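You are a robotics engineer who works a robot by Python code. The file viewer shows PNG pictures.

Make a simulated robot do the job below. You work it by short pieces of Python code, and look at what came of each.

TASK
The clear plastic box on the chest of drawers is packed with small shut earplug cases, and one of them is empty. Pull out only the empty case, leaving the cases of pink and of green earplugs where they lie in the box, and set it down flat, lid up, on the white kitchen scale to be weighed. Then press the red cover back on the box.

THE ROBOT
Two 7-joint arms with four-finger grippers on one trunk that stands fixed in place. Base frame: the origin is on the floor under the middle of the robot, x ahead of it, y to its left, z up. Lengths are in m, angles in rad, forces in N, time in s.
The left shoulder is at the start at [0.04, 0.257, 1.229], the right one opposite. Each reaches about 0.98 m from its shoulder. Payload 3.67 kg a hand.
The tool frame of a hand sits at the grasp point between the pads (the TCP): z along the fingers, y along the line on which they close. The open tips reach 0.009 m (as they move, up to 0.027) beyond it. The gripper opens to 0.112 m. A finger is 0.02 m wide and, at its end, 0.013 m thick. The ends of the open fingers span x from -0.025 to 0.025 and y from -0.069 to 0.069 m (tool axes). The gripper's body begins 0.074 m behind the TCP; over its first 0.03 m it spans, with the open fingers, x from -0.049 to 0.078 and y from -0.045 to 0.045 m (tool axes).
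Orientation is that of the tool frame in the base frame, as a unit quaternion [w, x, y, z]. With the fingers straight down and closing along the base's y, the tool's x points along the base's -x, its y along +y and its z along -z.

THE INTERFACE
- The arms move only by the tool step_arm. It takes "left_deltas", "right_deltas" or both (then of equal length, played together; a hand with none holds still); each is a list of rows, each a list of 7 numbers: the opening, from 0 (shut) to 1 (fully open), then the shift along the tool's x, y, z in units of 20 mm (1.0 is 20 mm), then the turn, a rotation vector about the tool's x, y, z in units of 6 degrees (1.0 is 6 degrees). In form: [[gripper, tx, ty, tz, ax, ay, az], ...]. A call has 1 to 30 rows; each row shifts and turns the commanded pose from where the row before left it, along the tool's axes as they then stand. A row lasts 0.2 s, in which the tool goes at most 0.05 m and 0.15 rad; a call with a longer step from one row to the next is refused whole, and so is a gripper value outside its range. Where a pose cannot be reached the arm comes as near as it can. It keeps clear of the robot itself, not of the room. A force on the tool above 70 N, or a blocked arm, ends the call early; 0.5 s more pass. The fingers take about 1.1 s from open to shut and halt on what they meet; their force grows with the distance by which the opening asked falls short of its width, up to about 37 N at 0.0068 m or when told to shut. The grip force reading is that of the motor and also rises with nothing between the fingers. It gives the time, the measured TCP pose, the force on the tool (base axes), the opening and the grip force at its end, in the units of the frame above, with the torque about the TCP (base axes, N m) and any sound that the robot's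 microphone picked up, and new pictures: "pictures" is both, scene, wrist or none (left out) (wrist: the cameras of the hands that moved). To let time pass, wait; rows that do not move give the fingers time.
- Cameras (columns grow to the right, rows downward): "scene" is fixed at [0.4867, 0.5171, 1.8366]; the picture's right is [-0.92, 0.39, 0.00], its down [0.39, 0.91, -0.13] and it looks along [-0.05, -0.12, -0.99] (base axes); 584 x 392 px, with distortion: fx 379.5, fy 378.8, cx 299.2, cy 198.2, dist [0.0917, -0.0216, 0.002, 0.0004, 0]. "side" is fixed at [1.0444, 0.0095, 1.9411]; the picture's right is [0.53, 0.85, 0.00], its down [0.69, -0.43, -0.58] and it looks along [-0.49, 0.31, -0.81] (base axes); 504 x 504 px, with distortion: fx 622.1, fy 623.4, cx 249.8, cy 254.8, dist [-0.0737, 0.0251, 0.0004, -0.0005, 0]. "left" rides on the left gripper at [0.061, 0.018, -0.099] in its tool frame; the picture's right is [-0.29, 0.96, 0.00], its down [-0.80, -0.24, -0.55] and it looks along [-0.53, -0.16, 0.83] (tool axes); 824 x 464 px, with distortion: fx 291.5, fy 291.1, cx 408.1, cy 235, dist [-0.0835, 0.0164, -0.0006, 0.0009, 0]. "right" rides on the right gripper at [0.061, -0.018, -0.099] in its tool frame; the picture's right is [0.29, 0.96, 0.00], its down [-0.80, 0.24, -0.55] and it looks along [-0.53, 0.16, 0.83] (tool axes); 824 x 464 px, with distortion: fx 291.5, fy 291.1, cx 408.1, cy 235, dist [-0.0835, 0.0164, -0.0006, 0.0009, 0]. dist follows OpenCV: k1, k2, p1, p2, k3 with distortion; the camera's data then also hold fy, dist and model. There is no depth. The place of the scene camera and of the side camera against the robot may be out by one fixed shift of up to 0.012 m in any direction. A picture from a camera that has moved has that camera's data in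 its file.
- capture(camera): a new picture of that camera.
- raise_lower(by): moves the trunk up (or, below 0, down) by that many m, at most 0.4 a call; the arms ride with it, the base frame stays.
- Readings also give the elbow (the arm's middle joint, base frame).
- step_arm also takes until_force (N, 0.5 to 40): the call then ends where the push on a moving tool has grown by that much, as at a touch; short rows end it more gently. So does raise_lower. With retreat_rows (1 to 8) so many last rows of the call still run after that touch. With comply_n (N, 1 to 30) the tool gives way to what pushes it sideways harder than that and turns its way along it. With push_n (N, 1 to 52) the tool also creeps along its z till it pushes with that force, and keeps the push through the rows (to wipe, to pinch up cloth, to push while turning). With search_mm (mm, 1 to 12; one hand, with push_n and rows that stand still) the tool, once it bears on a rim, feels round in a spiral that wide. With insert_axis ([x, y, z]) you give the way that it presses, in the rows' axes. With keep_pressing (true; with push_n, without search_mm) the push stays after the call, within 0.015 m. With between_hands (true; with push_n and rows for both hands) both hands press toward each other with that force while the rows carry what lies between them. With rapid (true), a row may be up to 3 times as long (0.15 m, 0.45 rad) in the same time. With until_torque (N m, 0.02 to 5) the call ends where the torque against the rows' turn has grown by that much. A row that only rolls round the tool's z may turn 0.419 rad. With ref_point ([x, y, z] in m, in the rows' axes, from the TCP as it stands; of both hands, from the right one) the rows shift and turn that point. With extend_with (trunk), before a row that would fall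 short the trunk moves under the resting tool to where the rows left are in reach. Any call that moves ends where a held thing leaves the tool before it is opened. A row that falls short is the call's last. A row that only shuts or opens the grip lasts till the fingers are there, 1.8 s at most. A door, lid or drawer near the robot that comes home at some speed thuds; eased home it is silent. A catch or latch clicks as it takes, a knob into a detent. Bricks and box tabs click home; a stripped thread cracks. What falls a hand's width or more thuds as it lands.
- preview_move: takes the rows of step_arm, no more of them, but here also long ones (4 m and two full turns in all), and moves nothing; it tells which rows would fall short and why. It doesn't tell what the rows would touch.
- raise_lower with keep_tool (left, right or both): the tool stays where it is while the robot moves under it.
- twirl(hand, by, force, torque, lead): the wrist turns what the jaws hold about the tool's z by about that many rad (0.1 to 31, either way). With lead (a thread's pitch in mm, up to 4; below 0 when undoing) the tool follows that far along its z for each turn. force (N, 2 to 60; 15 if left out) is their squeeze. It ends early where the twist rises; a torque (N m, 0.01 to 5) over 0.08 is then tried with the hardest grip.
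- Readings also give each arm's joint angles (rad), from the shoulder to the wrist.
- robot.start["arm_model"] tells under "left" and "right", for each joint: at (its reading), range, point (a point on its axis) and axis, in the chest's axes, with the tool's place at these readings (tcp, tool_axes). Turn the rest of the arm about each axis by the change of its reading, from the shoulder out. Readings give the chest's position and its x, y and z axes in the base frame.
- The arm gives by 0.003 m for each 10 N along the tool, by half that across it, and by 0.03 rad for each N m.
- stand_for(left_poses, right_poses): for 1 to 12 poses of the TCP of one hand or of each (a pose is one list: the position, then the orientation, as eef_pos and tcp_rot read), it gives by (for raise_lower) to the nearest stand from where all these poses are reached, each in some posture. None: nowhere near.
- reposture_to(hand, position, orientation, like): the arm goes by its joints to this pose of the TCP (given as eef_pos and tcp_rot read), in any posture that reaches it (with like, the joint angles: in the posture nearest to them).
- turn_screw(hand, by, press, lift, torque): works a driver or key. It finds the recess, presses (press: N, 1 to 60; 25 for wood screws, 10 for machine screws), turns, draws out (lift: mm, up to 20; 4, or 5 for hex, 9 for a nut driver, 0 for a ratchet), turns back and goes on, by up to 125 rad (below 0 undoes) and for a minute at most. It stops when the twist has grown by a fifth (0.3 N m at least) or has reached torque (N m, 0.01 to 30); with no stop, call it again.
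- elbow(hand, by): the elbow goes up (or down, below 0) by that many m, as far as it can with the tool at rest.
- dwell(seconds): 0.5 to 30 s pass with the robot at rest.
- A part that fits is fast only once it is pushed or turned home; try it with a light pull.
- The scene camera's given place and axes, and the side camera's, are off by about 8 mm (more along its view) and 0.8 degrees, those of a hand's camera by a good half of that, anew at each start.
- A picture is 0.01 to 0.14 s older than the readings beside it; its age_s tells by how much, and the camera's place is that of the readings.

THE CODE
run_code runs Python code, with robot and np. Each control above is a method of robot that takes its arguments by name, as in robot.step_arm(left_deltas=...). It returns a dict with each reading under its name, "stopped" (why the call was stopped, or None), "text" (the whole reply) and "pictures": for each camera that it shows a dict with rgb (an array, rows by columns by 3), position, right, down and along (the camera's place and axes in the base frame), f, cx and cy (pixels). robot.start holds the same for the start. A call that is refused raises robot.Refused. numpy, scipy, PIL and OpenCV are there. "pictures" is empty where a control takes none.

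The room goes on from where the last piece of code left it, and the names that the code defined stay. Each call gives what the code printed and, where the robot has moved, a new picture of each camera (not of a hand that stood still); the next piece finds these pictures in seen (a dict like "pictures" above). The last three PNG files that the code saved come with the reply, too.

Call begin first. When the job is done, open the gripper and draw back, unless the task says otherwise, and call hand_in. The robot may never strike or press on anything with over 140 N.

Request:
begin()

```text
The code runs in /workdir/runs/start0.
clock: 0.0
left_eef_pos: [0.4091, 0.4749, 1.1591]
left_tcp_rot: [0.0, 0.0, 1.0, -0.001]
left_wrist_force: [1.2, -0.4, 0.5]
left_torque: [-0.02, 0.07, -0.02]
left_opening: 0.1117
left_grip_force: 0.2
left_joint angles: [0.469, 1.836, -0.204, 2.037, 1.908, -1.703, 0.401]
left_elbow: [0.0306, 0.5981, 1.3207]
right_eef_pos: [0.5029, 0.0663, 1.1272]
right_tcp_rot: [-0.001, 0.0, 1.0, 0.0]
right_wrist_force: [-0.5, -0.4, 0.1]
right_torque: [-0.01, -0.02, -0.04]
right_opening: 0.1118
right_grip_force: 0.0
right_joint angles: [1.597, 0.232, -1.311, 1.592, -1.543, 1.834, -1.775]
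right_elbow: [0.3893, -0.3086, 1.2442]
trunk travel left (down, up): [-0.35, 0.164]
chest position: [0.0053, 0.0027, 1.2269]
chest axes: [[1.0, 0.0002, -0.0039], [-0.0002, 1.0, -0.0022], [0.0039, 0.0022, 1.0]]
at 0 s; pictures: scene, right, left, side
```

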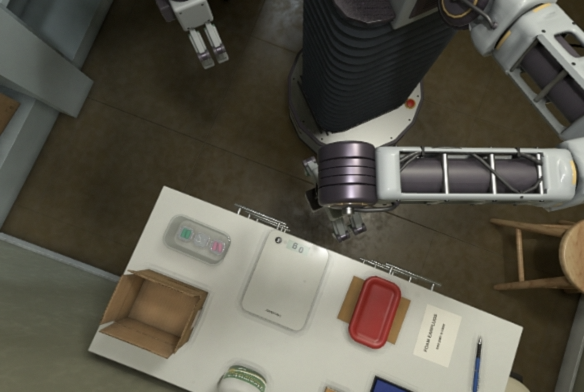

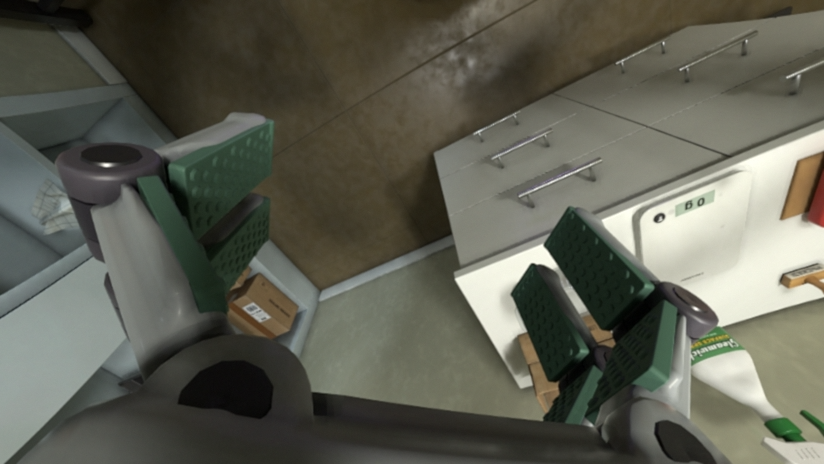

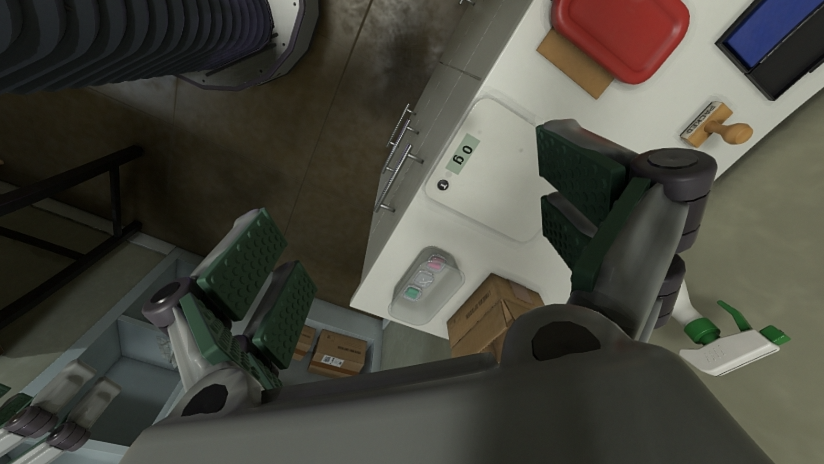

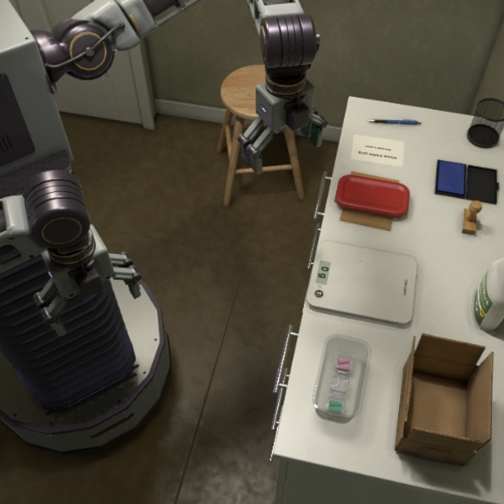

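```python
import cv2, json
from PIL import Image
from scipy.spatial.transform import Rotation as Rot
print(robot.start.keys())
for k,v in robot.start['pictures'].items():
    print(k,{a:b for a,b in v.items() if a!='rgb'})
P0=robot.start['pictures']
def crop(p,box,s,name):
    im=Image.fromarray(np.asarray(p['rgb']).astype(np.uint8)).crop(box)
    im=im.resize((im.width*s,im.height*s),Image.BICUBIC); im.save(name)
crop(P0['scene'],(80,170,480,392),3,'a.png')
crop(P0['side'],(280,130,504,480),3,'b.png')
crop(P0['left'],(340,180,560,360),5,'c.png')
print(robot.start['arm_model'])
```

```text
dict_keys(['stopped', 'text', 'clock', 'left_eef_pos', 'left_tcp_rot', 'left_wrist_force', 'left_torque', 'left_opening', 'left_grip_force', 'left_joint angles', 'left_elbow', 'right_eef_pos', 'right_tcp_rot', 'right_wrist_force', 'right_torque', 'right_opening', 'right_grip_force', 'right_joint angles', 'right_elbow', 'trunk travel left (down, up)', 'chest position', 'chest axes', 'pictures', 'arm_model'])
scene {'position': array([0.4867, 0.5171, 1.8366]), 'right': array([-0.919 ,  0.3942,  0.    ]), 'down': array([ 0.3907,  0.9109, -0.1327]), 'along': array([-0.0523, -0.122 , -0.9912]), 'f': 379.5, 'cx': 299.2, 'cy': 198.2, 'fy': 378.8, 'dist': array([ 0.0917, -0.0216,  0.002 ,  0.0004,  0.    ]), 'model': 'radial', 'age_s': 0.098}
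right {'position': array([0.4424, 0.0483, 1.2272]), 'right': array([-0.2898,  0.9571, -0.0014]), 'down': array([0.797 , 0.2421, 0.5532]), 'along': array([ 0.5299,  0.1592, -0.833 ]), 'f': 291.5, 'cx': 408.1, 'cy': 235.0, 'fy': 291.1, 'dist': array([-0.0835,  0.0164, -0.0006,  0.0009,  0.    ]), 'model': 'radial', 'age_s': 0.047}
left {'position': array([0.3471, 0.4936, 1.2592]), 'right': array([ 0.2869,  0.9579, -0.0017]), 'down': array([ 0.7981, -0.2381,  0.5535]), 'along': array([ 0.5299, -0.1601, -0.8328]), 'f': 291.5, 'cx': 408.1, 'cy': 235.0, 'fy': 291.1, 'dist': array([-0.0835,  0.0164, -0.0006,  0.0009,  0.    ]), 'model': 'radial', 'age_s': 0.025}
side {'position': array([1.0444, 0.0095, 1.9411]), 'right': array([0.5331, 0.846 , 0.    ]), 'down': array([ 0.6873, -0.4331, -0.5832]), 'along': array([-0.4934,  0.3109, -0.8123]), 'f': 622.1, 'cx': 249.8, 'cy': 254.8, 'fy': 623.4, 'dist': array([-0.0737,  0.0251,  0.0004, -0.0005,  0.    ]), 'model': 'radial', 'age_s': 0.067}
{'left': {'at': [0.46949, 1.83661, -0.20351, 2.03767, 1.90834, -1.70431, 0.40073], 'range': [[-1.15192, 2.96706], [-0.40143, 2.56563], [-2.56563, 2.56563], [0.03491, 2.51327], [-2.86234, 2.86234], [-2.00713, 2.00713], [-3.00197, 3.00197]], 'point': [[0.0352, 0.1784, 0.0015], [0.0352, 0.2538, 0.0016], [0.0226, 0.3555, 0.0265], [0.0241, 0.5945, 0.0934], [0.1512, 0.5736, 0.1218], [0.3989, 0.4684, 0.1592], [0.3993, 0.4686, 0.1042]], 'axis': [[0.0, -1.0, -0.0022], [0.89, -0.001, 0.456], [0.1198, -0.9643, -0.236], [0.251, 0.2594, -0.9326], [-0.9117, 0.3871, -0.1378], [-0.3901, -0.9208, -0.0059], [-0.0066, -0.0036, 1.0]], 'slides': [False, False, False, False, False, False, False], 'tcp': [0.4004, 0.4692, -0.0623], 'tool_axes': [[-1.0, 0.0001, -0.0066], [0.0, 1.0, 0.0036], [0.0066, 0.0036, -1.0]]}, 'right':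 {'at': [1.59628, 0.23248, -1.31057, 1.59226, -1.542, 1.83452, -1.77535], 'range': [[-1.15192, 2.96706], [-0.40143, 2.56563], [-2.56563, 2.56563], [0.03491, 2.51327], [-2.86234, 2.86234], [-2.00713, 2.00713], [-3.00197, 3.00197]], 'point': [[0.0352, -0.1838, 0.0007], [0.0352, -0.2592, 0.0005], [0.1378, -0.2835, 0.0035], [0.384, -0.3098, 0.019], [0.4404, -0.1959, 0.0539], [0.4932, 0.0607, 0.1259], [0.4935, 0.0609, 0.0709]], 'axis': [[0.0, -1.0, -0.0022], [0.0294, 0.0022, -0.9996], [0.9727, -0.2305, 0.0281], [-0.0876, -0.2524, 0.9636], [0.1941, 0.9445, 0.2651], [-0.9792, 0.2029, -0.006], [0.0068, 0.0032, -1.0]], 'slides': [False, False, False, False, False, False, False], 'tcp': [0.4947, 0.0614, -0.0956], 'tool_axes': [[-1.0, -0.0002, -0.0068], [-0.0003, 1.0, 0.0032], [0.0068, 0.0032, -1.0]]}}
at 0 s; pictures: a.png, b.png, c.png
```

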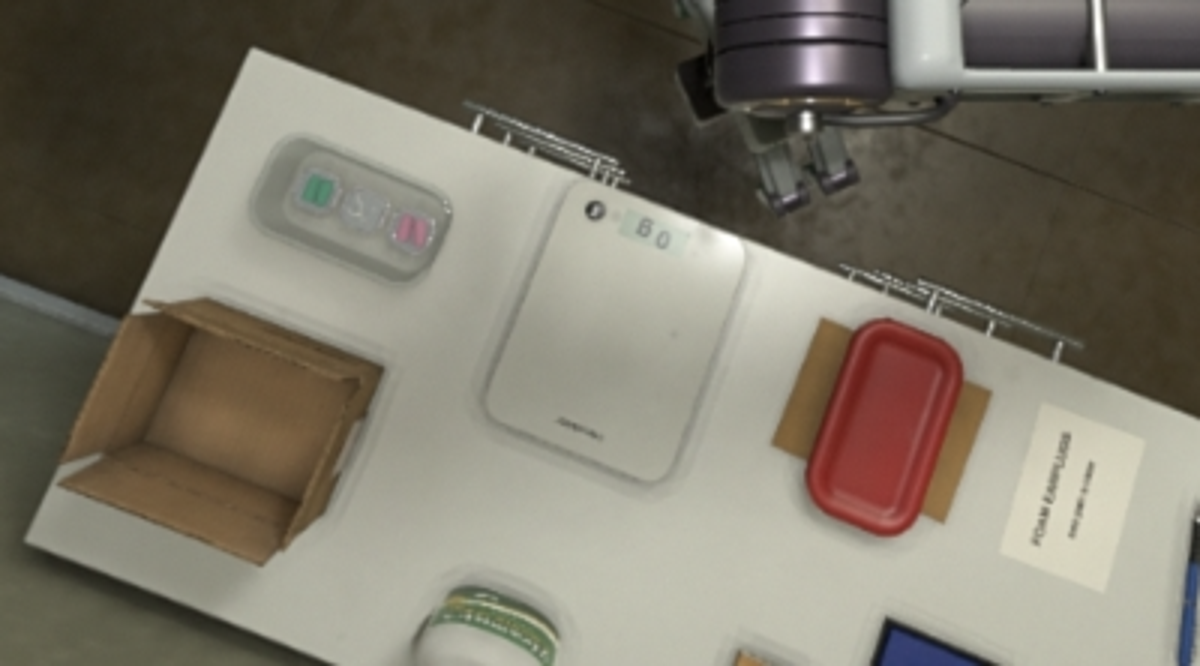

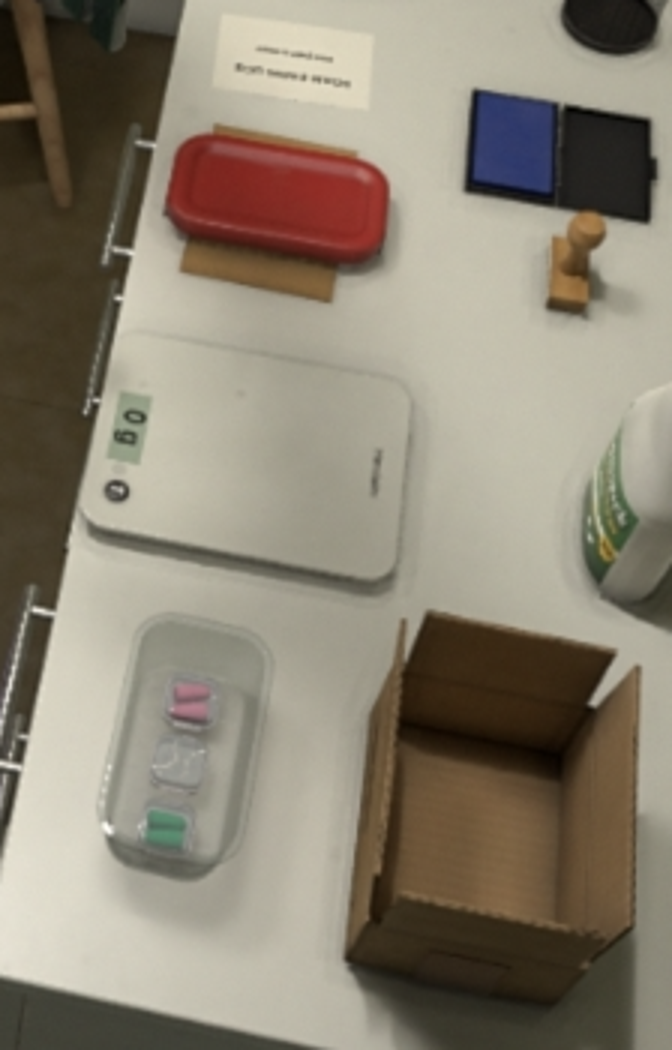

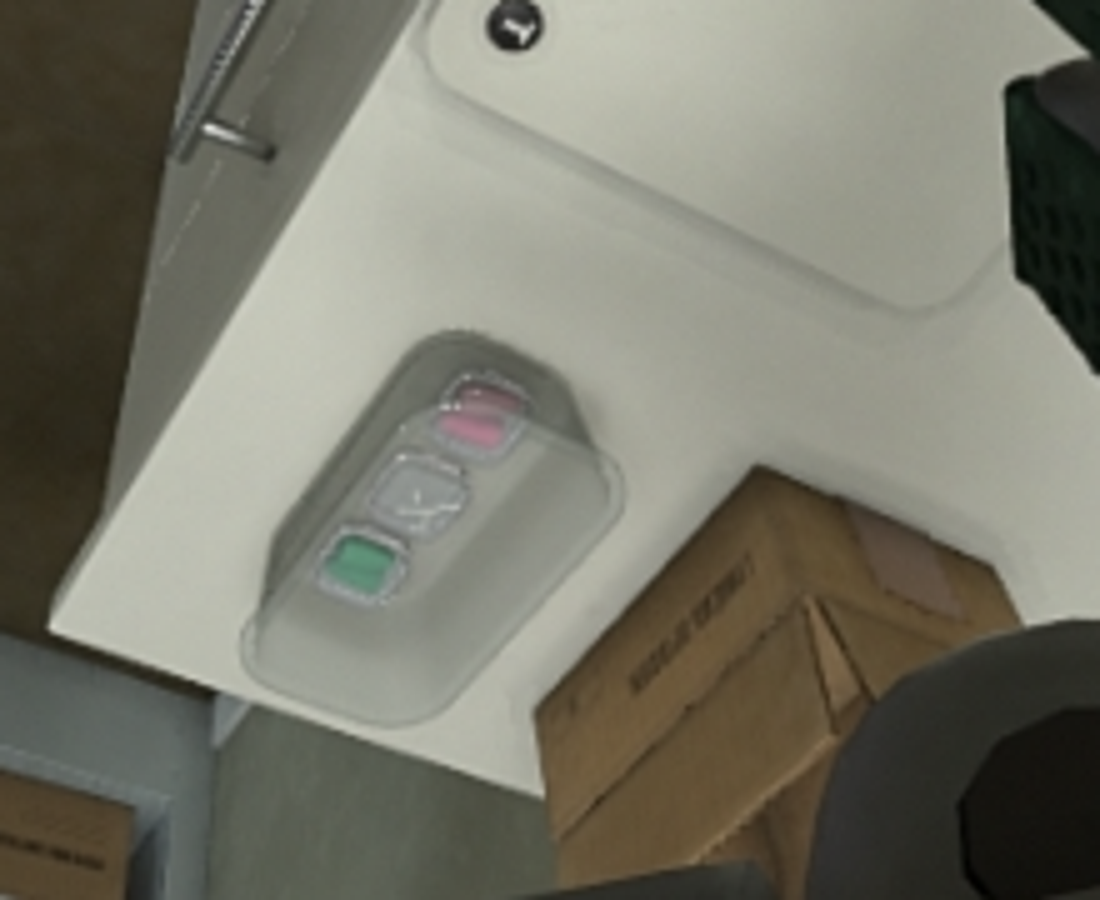

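```python
def Kof(p): return np.array([[p['f'],0,p['cx']],[0,p.get('fy',p['f']),p['cy']],[0,0,1.]])
def ray(p,uv):
    n=cv2.undistortPointsIter(np.array([[uv]],float),Kof(p),np.array(p['dist'],float),None,None,(3,100,1e-10))[0,0]
    d=n[0]*np.array(p['right'])+n[1]*np.array(p['down'])+np.array(p['along'])
    return np.array(p['position'],float),d/np.linalg.norm(d)
def onz(p,uv,z):
    o,d=ray(p,uv); return o+d*(z-o[2])/d[2]
def proj(p,X):
    X=np.atleast_2d(np.array(X,float))-np.array(p['position'])
    c=X@np.array([p['right'],p['down'],p['along']]).T
    uv,_=cv2.projectPoints(c,np.zeros(3),np.zeros(3),Kof(p),np.array(p['dist'],float))
    return uv[:,0]
def tri(obs):
    A=np.zeros((3,3));b=np.zeros(3);rs=[]
    for p,uv in obs:
        o,d=ray(p,uv);M=np.eye(3)-np.outer(d,d);A+=M;b+=M@o;rs.append((o,M))
    X=np.linalg.solve(A,b)
    return X,[round(float(np.linalg.norm(M@(X-o))),4) for o,M in rs]
np.set_printoptions(precision=4,suppress=True,linewidth=150)
sc=lambda x,y:(P0['scene'],(80+(x+.5)/3-.5,170+(y+.5)/3-.5))
sd=lambda x,y:(P0['side'],(280+(x+.5)/3-.5,130+(y+.5)/3-.5))
lf=lambda x,y:(P0['left'],(340+(x+.5)/5-.5,180+(y+.5)/5-.5))
print('green',tri([sc(318,190),sd(165,828),lf(362,565)]))
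print('pink',tri([sc(413,231),sd(190,701),lf(478,415)]))
print('empty',tri([sc(364,210),sd(179,762),lf(420,493)]))
print('btn',tri([sc(595,210),sd(117,491),lf(514,25)]))
print('corner',tri([sc(252,47),(P0['side'],(275,456)),lf(50,627)]))
print('card',tri([sc(773,444),sd(333,301)]),tri([sc(822,318),sd(181,271)]))
print('paper',tri([sc(1001,553),sd(370,109)]),tri([sc(1042,402),sd(213,91)]))
print('lid',tri([sc(885,428),sd(279,193)]))
print('logo',tri([sc(580,430),sd(377,473)]))
print('cardbox',tri([sc(383,368),lf(757,465)]), tri([sc(360,378),sd(403,620)]),tri([sc(145,302),sd(378,880)]))
```

```text
green (array([0.7472, 0.3744, 0.8409]), [0.0139, 0.008, 0.0066])
pink (array([0.6856, 0.4387, 0.8413]), [0.0132, 0.0092, 0.0048])
empty (array([0.7166, 0.4069, 0.842 ]), [0.0142, 0.0089, 0.0063])
btn (array([0.5342, 0.4864, 0.8524]), [0.0144, 0.011, 0.0048])
corner (array([0.761 , 0.2305, 0.8241]), [0.0155, 0.0098, 0.0061])
card (array([0.4767, 0.7232, 0.84  ]), [0.0161, 0.0161]) (array([0.3953, 0.6435, 0.8444]), [0.0143, 0.0143])
paper (array([0.3412, 0.8724, 0.8437]), [0.0178, 0.0178]) (array([0.2577, 0.7773, 0.8455]), [0.0168, 0.0168])
lid (array([0.3866, 0.741 , 0.8647]), [0.0144, 0.0144])
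logo (array([0.6181, 0.6458, 0.8515]), [0.0135, 0.0135])
cardbox (array([0.7419, 0.5318, 0.841 ]), [0.0077, 0.0077]) (array([0.7439, 0.5332, 0.9474]), [0.0138, 0.0138]) (array([0.8643, 0.4143, 0.9558]), [0.0101, 0.0101])
at 0 s; pictures: none, as the robot has not moved
```

```python
S={'r':robot.start}
def q2R(q): return Rot.from_quat([q[1],q[2],q[3],q[0]]).as_matrix()
def R2q(R):
    q=Rot.from_matrix(R).as_quat(); return [q[3],q[0],q[1],q[2]]
def pose(h='left'):
    r=S['r']; return np.array(r[h+'_eef_pos'],float),q2R(r[h+'_tcp_rot'])
def Rdown(yaw_deg):
    return Rot.from_euler('z',yaw_deg,degrees=True).as_matrix()@np.diag([-1.,1,-1])
G={'left':1.0,'right':1.0}
def rows_to(p0,R0,p1,R1,g,step=0.03,astep=0.1,n=None):
    rv=Rot.from_matrix(R0.T@R1).as_rotvec()
    if n is None: n=int(max(1,np.ceil(np.linalg.norm(p1-p0)/step),np.ceil(np.linalg.norm(rv)/astep)))
    rows=[];R=R0.copy();dR=Rot.from_rotvec(rv/n).as_matrix()
    for i in range(n):
        t=R.T@((p1-p0)/n)
        rows.append([float(g)]+list(map(float,t/0.02))+list(map(float,np.degrees(rv/n)/6)))
        R=R@dR
    return rows
def show(r,h='left'):
    p,R=np.array(r[h+'_eef_pos']),q2R(r[h+'_tcp_rot'])
    print('t',r['clock'],'pos',p,'z',R[:,2],'yaw',round(np.degrees(np.arctan2(-R[0,1],R[1,1])),2),'F',r[h+'_wrist_force'],'T',r[h+'_torque'],'open',r[h+'_opening'],'gf',r[h+'_grip_force'],'stopped',r['stopped'])
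    for l in r['text'].split('\n'):
        if not any(l.startswith(k) for k in ('left_','right_','clock','chest','trunk')): print('  >',l)
def move(p,R=None,g=None,h='left',step=0.03,astep=0.1,hold=0,n=None,**kw):
    p0,R0=pose(h)
    if R is None: R=R0
    if g is not None: G[h]=g
    rows=rows_to(p0,R0,np.array(p,float),R,G[h],step,astep,n)+[[G[h],0,0,0,0,0,0]]*hold
    for i in range(0,len(rows),30):
        r=robot.step_arm(**{h+'_deltas':rows[i:i+30]},**kw); S['r']=r
        if r['stopped']: break
    show(r,h); return r
def prev(p,R,h='left'):
    p0,R0=pose(h)
    r=robot.preview_move(**{h+'_deltas':rows_to(p0,R0,np.array(p,float),R,G[h],0.05,0.15)}); print(r['text'])
def cap(c='left'):
    r=robot.capture(camera=c); return r['pictures'][c]
prev([0.70,0.42,1.05],Rdown(-46))
r=move([0.70,0.42,1.07],Rdown(-46))
print(r['text'])
V={}
V['b1']=cap()
```

```text
every row is in reach
t 3.8 pos [0.7004 0.4184 1.0729] z [-0.0003  0.0045 -1.    ] yaw -45.65 F [0.3, -0.2, -0.3] T [0.01, 0.01, 0.02] open 0.1117 gf 0.0 stopped None
  > left joints allow a turn about the tool's z of: [2.269, -3.665]
clock: 3.8
left_eef_pos: [0.7004, 0.4184, 1.0729]
left_tcp_rot: [-0.001, 0.388, 0.922, 0.002]
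left_wrist_force: [0.3, -0.2, -0.3]
left_torque: [0.01, 0.01, 0.02]
left_opening: 0.1117
left_grip_force: 0.0
left_joint angles: [-1.007, 2.484, 0.675, 1.096, 2.204, -1.353, -0.632]
left_elbow: [0.3001, 0.458, 1.3639]
right_eef_pos: [0.5028, 0.0661, 1.1274]
right_tcp_rot: [-0.001, 0.0, 1.0, 0.0]
right_wrist_force: [0.2, -0.2, 0.2]
right_torque: [-0.01, -0.02, 0.03]
right_opening: 0.1118
right_grip_force: 0.1
right_joint angles: [1.595, 0.232, -1.312, 1.597, -1.543, 1.834, -1.772]
right_elbow: [0.3876, -0.3063, 1.2512]
left joints allow a turn about the tool's z of: [2.269, -3.665]
trunk travel left (down, up): [-0.35, 0.164]
chest position: [0.0056, 0.0016, 1.2302]
chest axes: [[1.0, -0.0001, -0.0053], [0.0001, 1.0, -0.0016], [0.0053, 0.0016, 1.0]]
at 4 s; pictures: scene, left, side
```

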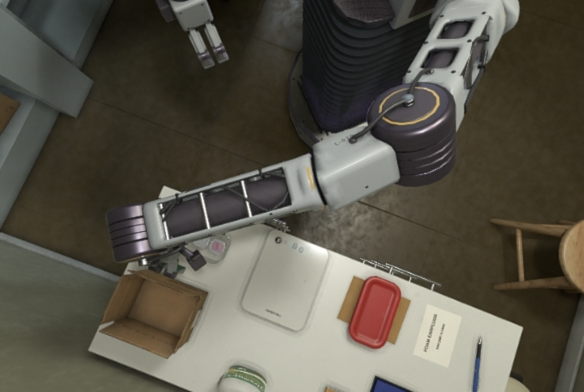

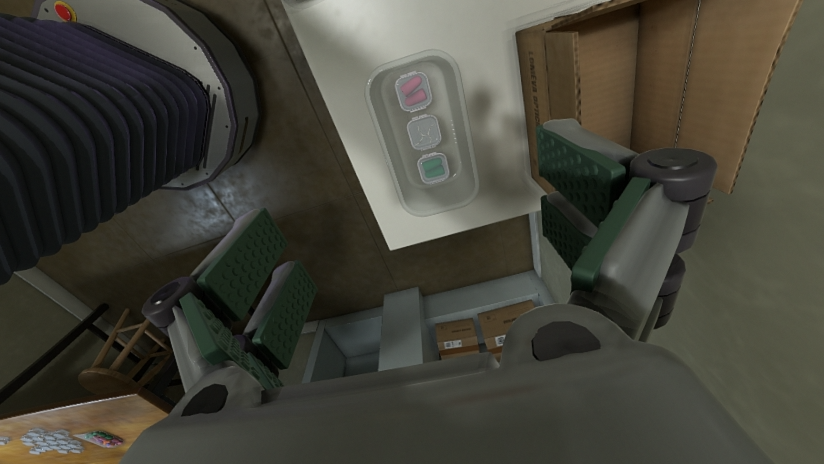

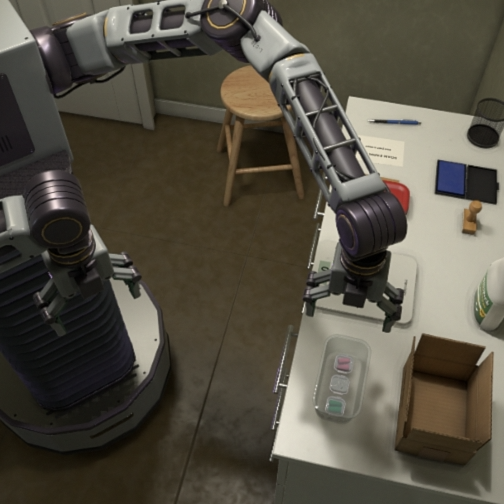

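```python
U=np.array([np.cos(np.radians(-46)),np.sin(np.radians(-46)),0]); W=np.array([-U[1],U[0],0]); Z=np.array([0,0,1.])
C=np.array([0.715,0.405,0])
def save(p,name): Image.fromarray(np.asarray(p['rgb']).astype(np.uint8)).save(name)
move(C-0.09*U+1.0*Z,Rdown(-46),g=0.8,hold=2); V['b2']=cap()
move(C-0.02*U-0.08*W+1.0*Z,Rdown(-46),hold=2); V['b3']=cap()
move(C+0.0*U-0.0*W+0.99*Z,Rdown(-46),hold=2); V['b4']=cap()
for k in ('b2','b3','b4'): save(V[k],k+'.png')
```

```text
t 5.3 pos [0.6526 0.4703 0.9976] z [ 0.0008  0.0018 -1.    ] yaw -46.26 F [0.1, -0.1, -0.1] T [0.04, 0.02, 0.0] open 0.0901 gf 0.0 stopped None
  > left joints allow a turn about the tool's z of: [2.269, -3.84]
t 6.8 pos [0.643  0.364  1.0014] z [-0.005  -0.0066 -1.    ] yaw -46.16 F [-1.3, -0.3, 0.4] T [-0.03, 0.01, 0.01] open 0.0901 gf 0.0 stopped None
  > left joints allow a turn about the tool's z of: [2.618, -3.491]
t 8.6 pos [0.7136 0.4052 0.9899] z [ 0.0045  0.0003 -1.    ] yaw -45.9 F [0.0, 0.3, 0.3] T [0.03, 0.0, 0.0] open 0.0901 gf 0.1 stopped None
  > left joints allow a turn about the tool's z of: [2.269, -3.665]
at 9 s; pictures: scene, left, side, b2.png, b3.png, b4.png
```

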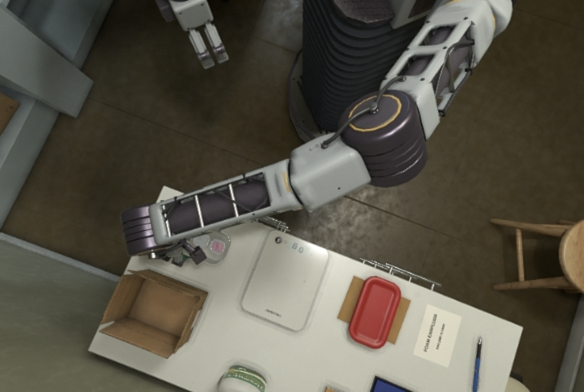

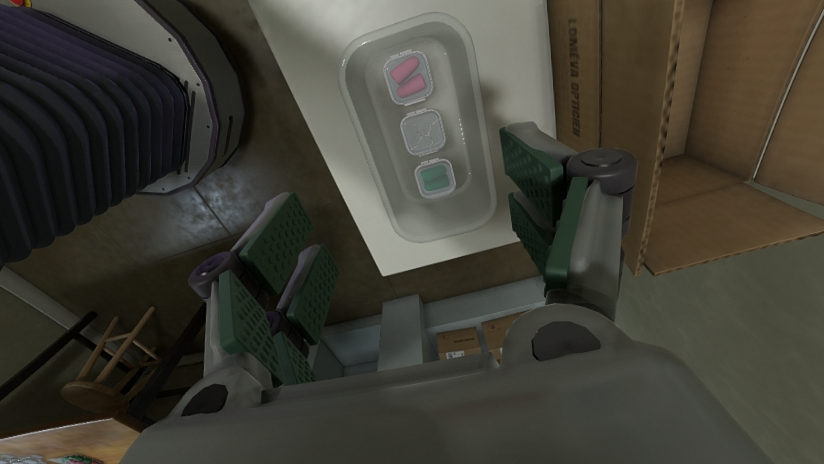

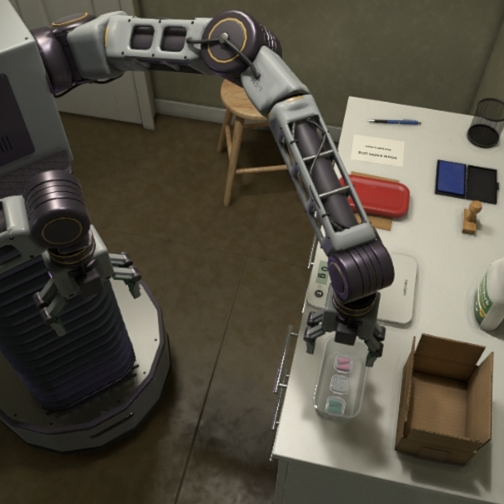

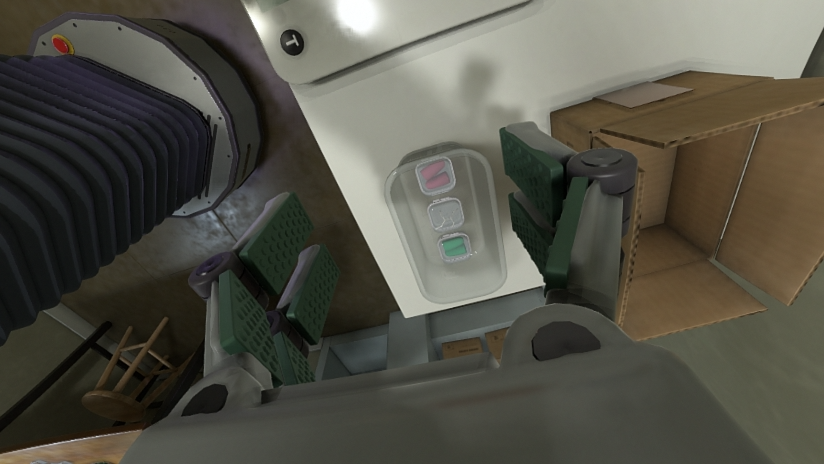

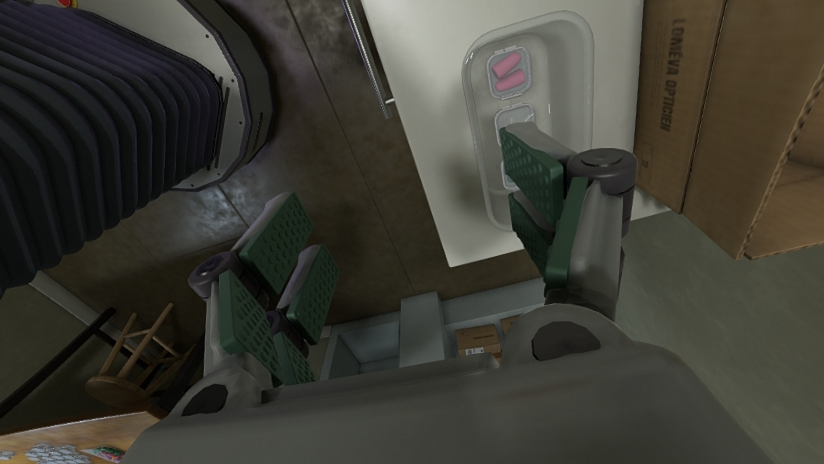

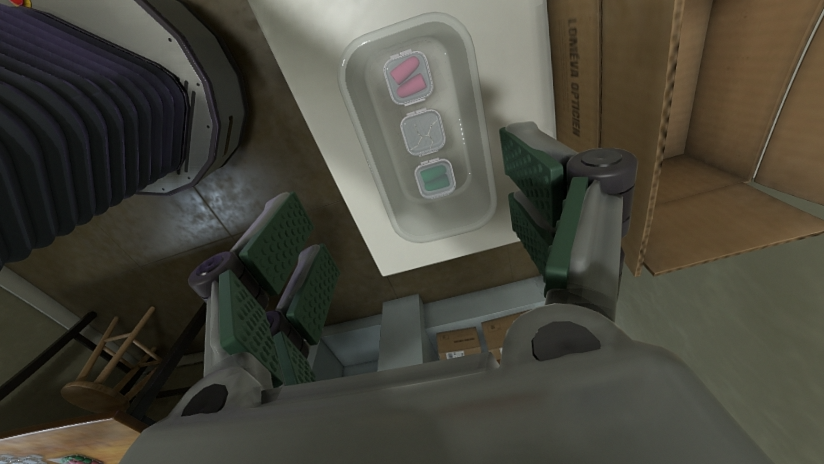

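```python
def ortho(p,c,z,hu=0.11,hw=0.07,res=0.00025,U_=None,grid=0.01,gain=1.0):
    U_=U if U_ is None else U_; W_=np.array([-U_[1],U_[0],0])
    us=np.arange(-hu,hu,res); ws=np.arange(-hw,hw,res)
    ww,uu=np.meshgrid(ws,us)   # rows: +U down, cols: +W right
    X=np.array([c[0],c[1],z])+uu.reshape(-1,1)*U_+ww.reshape(-1,1)*W_
    Xc=(X-np.array(p['position']))@np.array([p['right'],p['down'],p['along']]).T
    x=Xc[:,0]/Xc[:,2];y=Xc[:,1]/Xc[:,2];r2=x*x+y*y;k1,k2,p1,p2,k3=p['dist']
    f=1+k1*r2+k2*r2*r2
    u=(x*f+2*p1*x*y+p2*(r2+2*x*x))*p['f']+p['cx'];v=(y*f+p1*(r2+2*y*y)+2*p2*x*y)*p['fy']+p['cy']
    im=cv2.remap(np.asarray(p['rgb']).astype(np.uint8),u.reshape(uu.shape).astype(np.float32),v.reshape(uu.shape).astype(np.float32),cv2.INTER_CUBIC)
    if gain!=1: im=np.clip((im.astype(float)-im.mean())*gain+128,0,255).astype(np.uint8)
    if grid:
        for a in np.arange(-20,21)*grid:
            for b in np.arange(-20,21)*grid:
                if abs(a)<hu and abs(b)<hw:
                    cv2.circle(im,(int(round((b+hw)/res)),int(round((a+hu)/res))),3 if (abs(a)<1e-6 and abs(b)<1e-6) else 1,(255,0,0) if (abs(a)<1e-6 or abs(b)<1e-6) else (0,0,255),-1)
    return im
def sv(ims,name): Image.fromarray(np.hstack(ims)).save(name)
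print(tri([(V['b1'],(414,91)),(V['b2'],(436,175)),(V['b3'],(509,72)),(V['b4'],(408,77))]))
print(tri([(V['b1'],(432,168)),(V['b2'],(454,247)),(V['b4'],(435,178))]))
print(tri([(V['b1'],(390,250)),(V['b2'],(405,318)),(V['b3'],(450,267)),(V['b4'],(383,276))]))
sv([ortho(V[k],C,0.838,gain=1.5) for k in ('b2','b3','b4')],'a.png')
crop(V['b4'],(330,0,510,250),4,'b.png')
crop(V['b2'],(370,130,520,320),5,'c.png')
```

```text
(array([0.6936, 0.4432, 0.832 ]), [0.0002, 0.0012, 0.0009, 0.0007])
(array([0.7571, 0.3746, 0.8253]), [0.0009, 0.0005, 0.0014])
(array([0.7669, 0.2313, 0.8183]), [0.0007, 0.0021, 0.0015, 0.0014])
at 9 s; pictures: a.png, b.png, c.png
```

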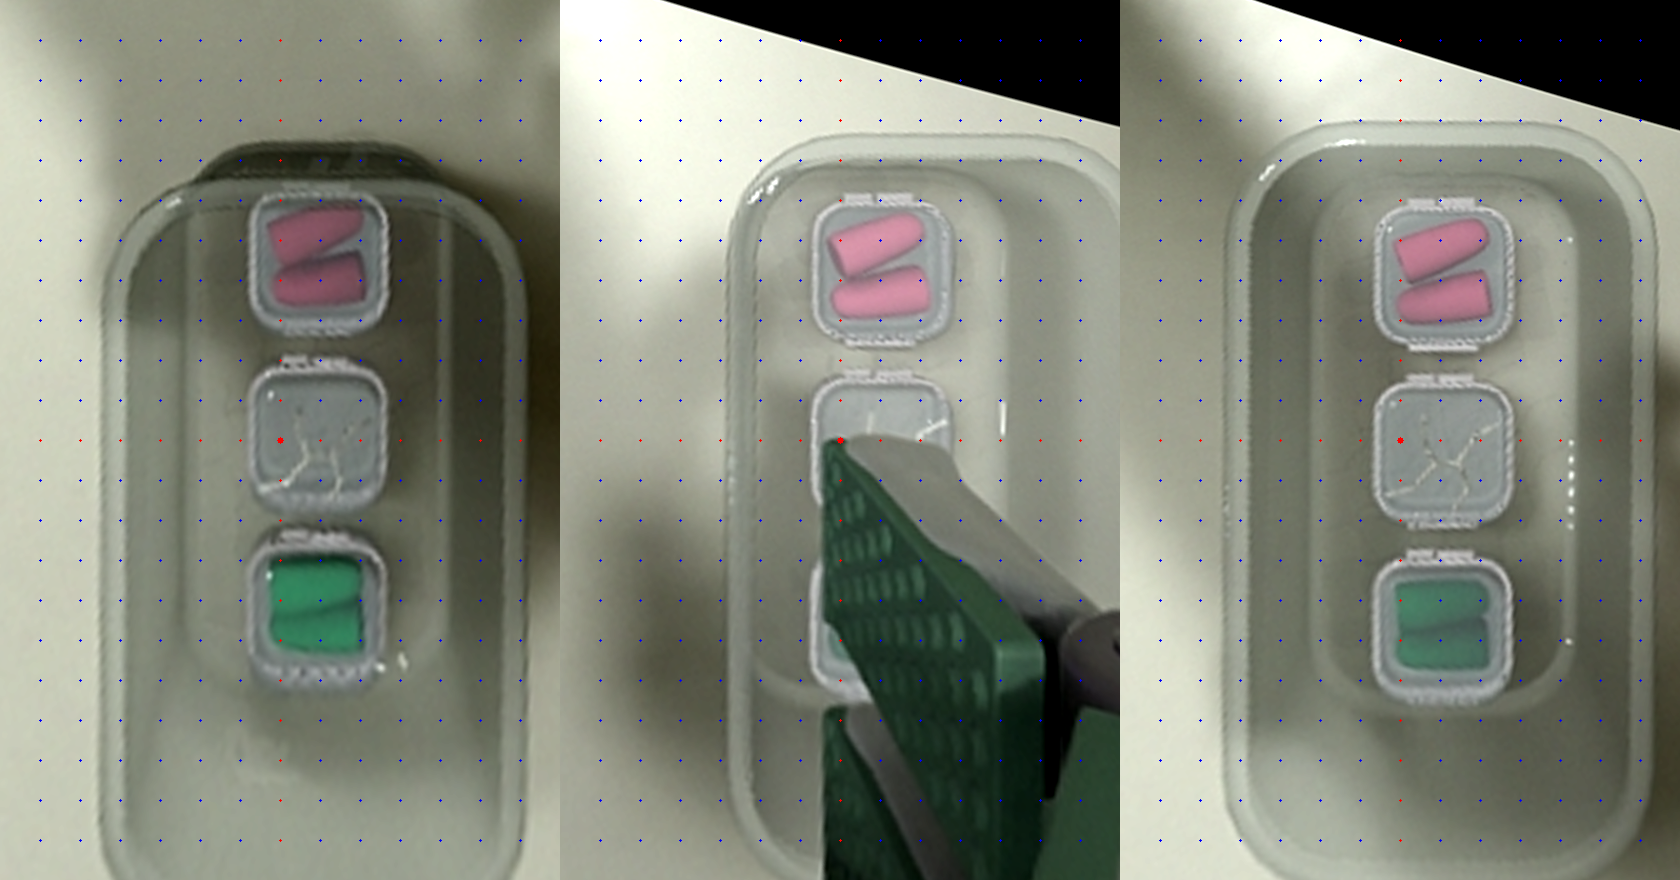

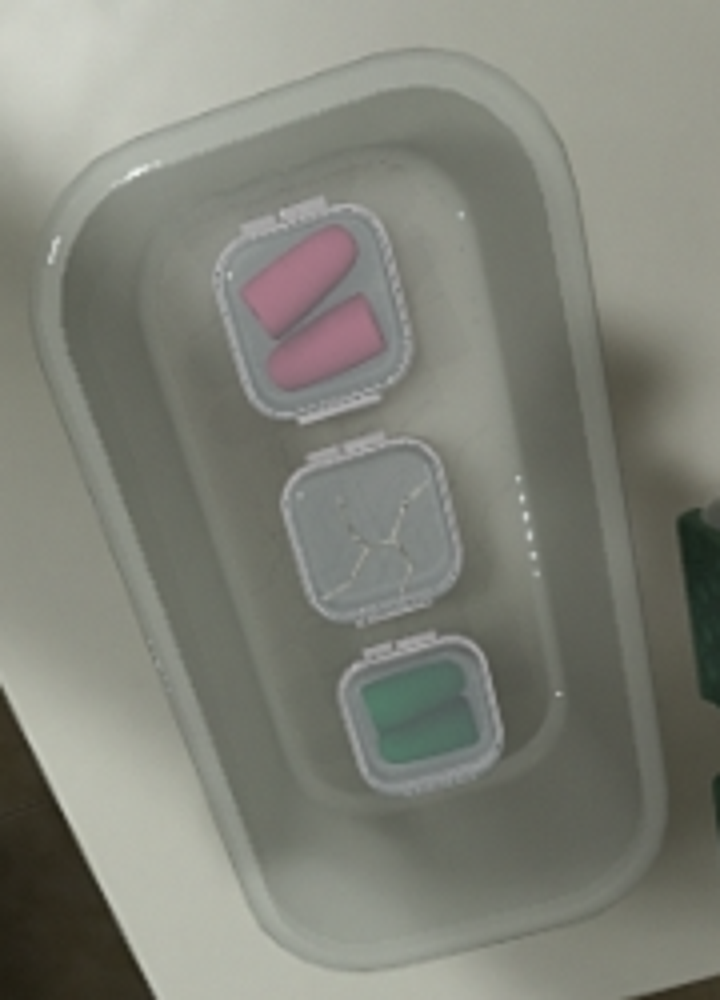

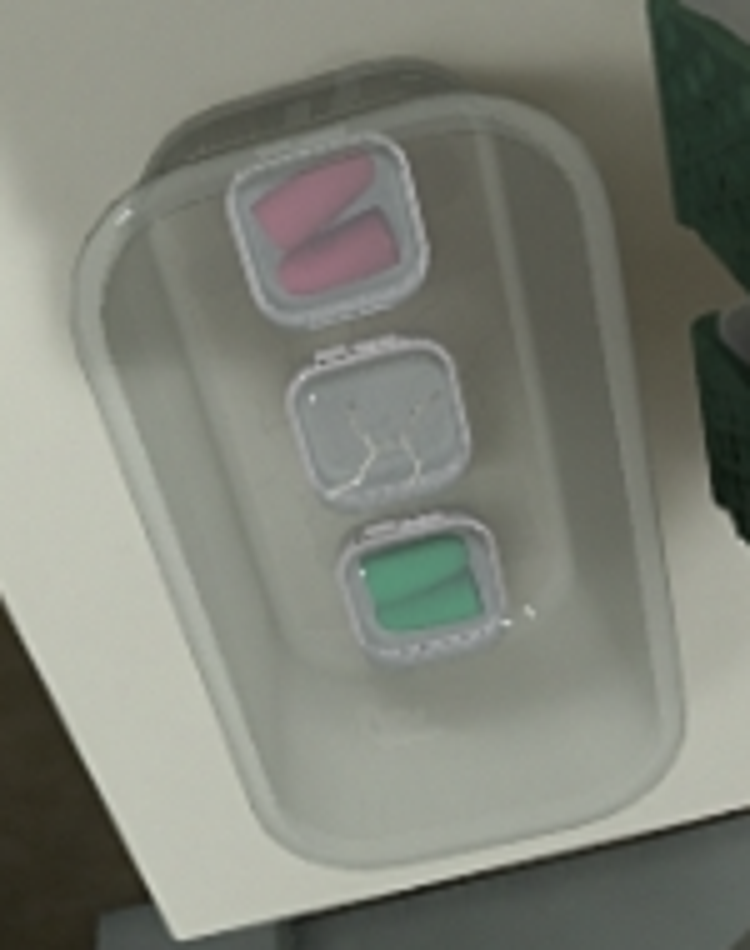

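```python
PO={}
def snap(k):
    r=robot.capture(camera='left'); V[k]=r['pictures']['left']; PO[k]=pose()
    return V[k]
move([0.60,0.46,1.0],Rdown(-46),g=1.0)
D=np.array([0.525,0.515,0])
move(D+0.95*Z,Rdown(-46),hold=2); snap('s1')
move(D+0.95*Z,Rdown(-130),hold=2); snap('s2')
move(D+0.95*Z,Rdown(44),hold=2,astep=0.14); snap('s3')
prev(D+0.95*Z,Rdown(130))
for k in ('s1','s2','s3'): save(V[k],k+'.png')
```

```text
t 10.1 pos [0.5998 0.4594 1.0011] z [ 0.0063 -0.0005 -1.    ] yaw -46.01 F [-0.1, -0.4, 0.4] T [0.0, -0.01, 0.01] open 0.1122 gf 0.0 stopped None
  > left joints allow a turn about the tool's z of: [2.443, -3.665]
t 11.7 pos [0.5231 0.5152 0.9505] z [-0.0018  0.0008 -1.    ] yaw -46.05 F [-0.6, 0.4, -0.5] T [-0.05, 0.0, 0.03] open 0.1122 gf 0.0 stopped None
  > left joints allow a turn about the tool's z of: [2.443, -3.84]
t 15.1 pos [0.5267 0.5151 0.9509] z [-0.0081 -0.0016 -1.    ] yaw -129.95 F [-1.3, -0.3, 0.3] T [0.0, 0.0, 0.04] open 0.1122 gf 0.0 stopped None
  > left joints allow a turn about the tool's z of: [0.873, -5.411]
t 20.1 pos [0.5239 0.5154 0.9506] z [ 0.0011  0.0026 -1.    ] yaw 44.16 F [-0.3, -0.1, 0.3] T [-0.02, -0.01, 0.02] open 0.1122 gf 0.1 stopped None
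  > left joints allow a turn about the tool's z of: [4.014, -2.269]
every row is in reach
at 20 s; pictures: scene, left, side, s1.png, s2.png, s3.png
```

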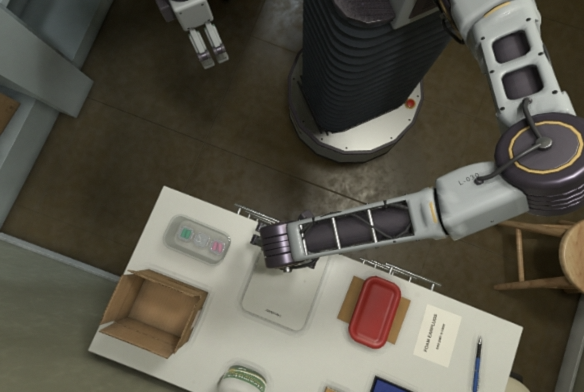

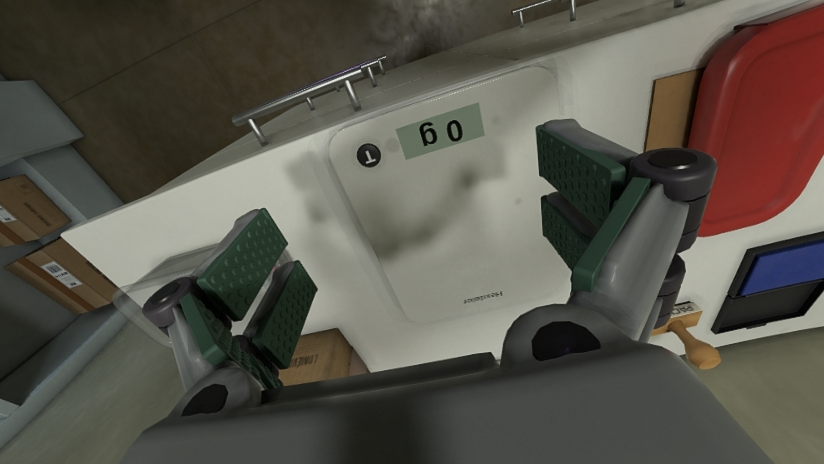

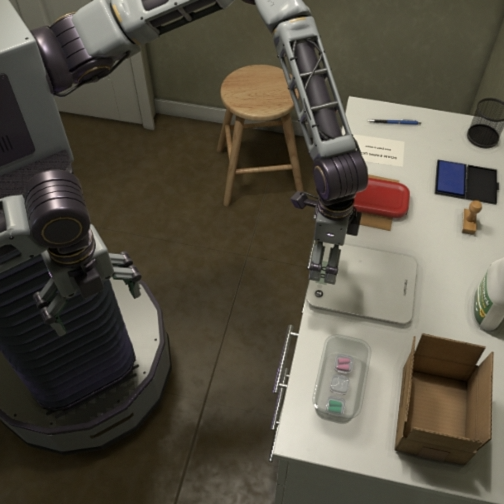

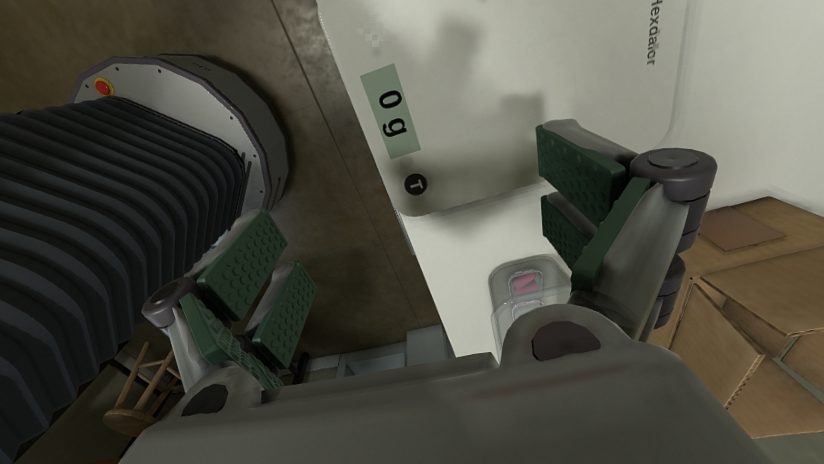

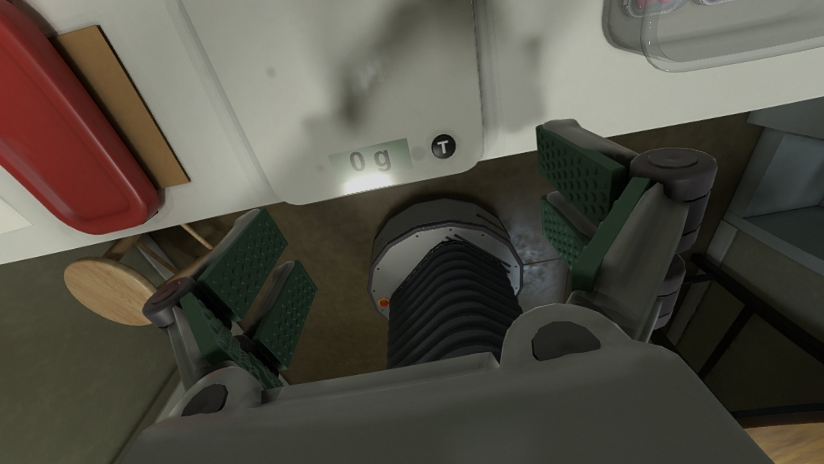

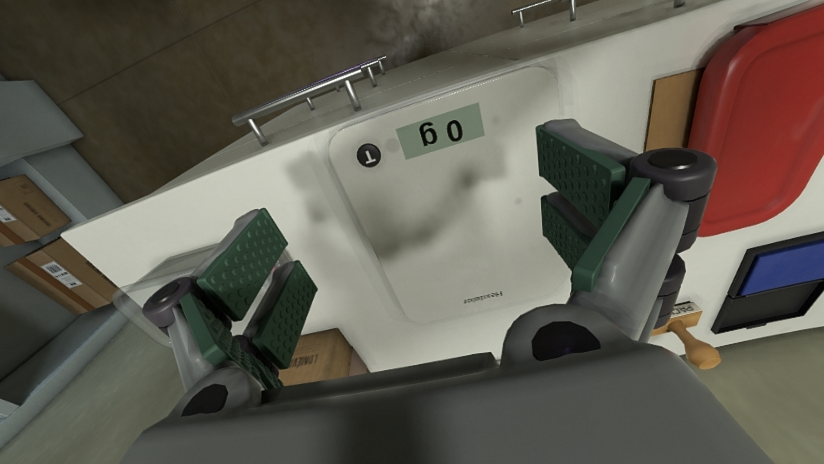

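```python
move(D+0.95*Z,Rdown(130),hold=2,astep=0.14); snap('s4')
move(D+1.06*Z-0.06*W,Rdown(44),hold=2,astep=0.14); snap('s5')
L=np.array([0.39,0.745,0])
move(L+1.0*Z,Rdown(44),hold=2); snap('l1')
move(L+0.99*Z,Rdown(-46),hold=2,astep=0.14); snap('l2')
for k in ('s4','s5','l1'): save(V[k],k+'.png')
```

```text
t 22.9 pos [0.5263 0.5144 0.9484] z [ 0.0028 -0.0035 -1.    ] yaw 130.1 F [0.8, 0.8, -0.2] T [0.02, 0.01, 0.02] open 0.1122 gf 0.0 stopped None
  > left joints allow a turn about the tool's z of: [5.411, -0.873]
t 25.7 pos [0.4822 0.4742 1.0598] z [ 0.0019  0.0007 -1.    ] yaw 43.79 F [0.9, 0.5, -0.1] T [0.01, -0.01, -0.02] open 0.1122 gf 0.0 stopped None
  > left joints allow a turn about the tool's z of: [4.014, -2.094]
t 28.4 pos [0.3889 0.7447 0.9993] z [-0.0015  0.0037 -1.    ] yaw 43.94 F [-0.4, 0.1, -1.5] T [-0.01, 0.01, -0.01] open 0.1122 gf 0.0 stopped None
  > left joints allow a turn about the tool's z of: [3.491, -2.967]
t 31.2 pos [0.3895 0.7441 0.9929] z [-0.0031 -0.0074 -1.    ] yaw -46.31 F [0.1, -0.3, -0.6] T [-0.03, -0.01, 0.0] open 0.1122 gf 0.1 stopped None
  > left joints allow a turn about the tool's z of: [1.92, -4.538]
at 31 s; pictures: scene, left, side, s4.png, s5.png, l1.png
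```

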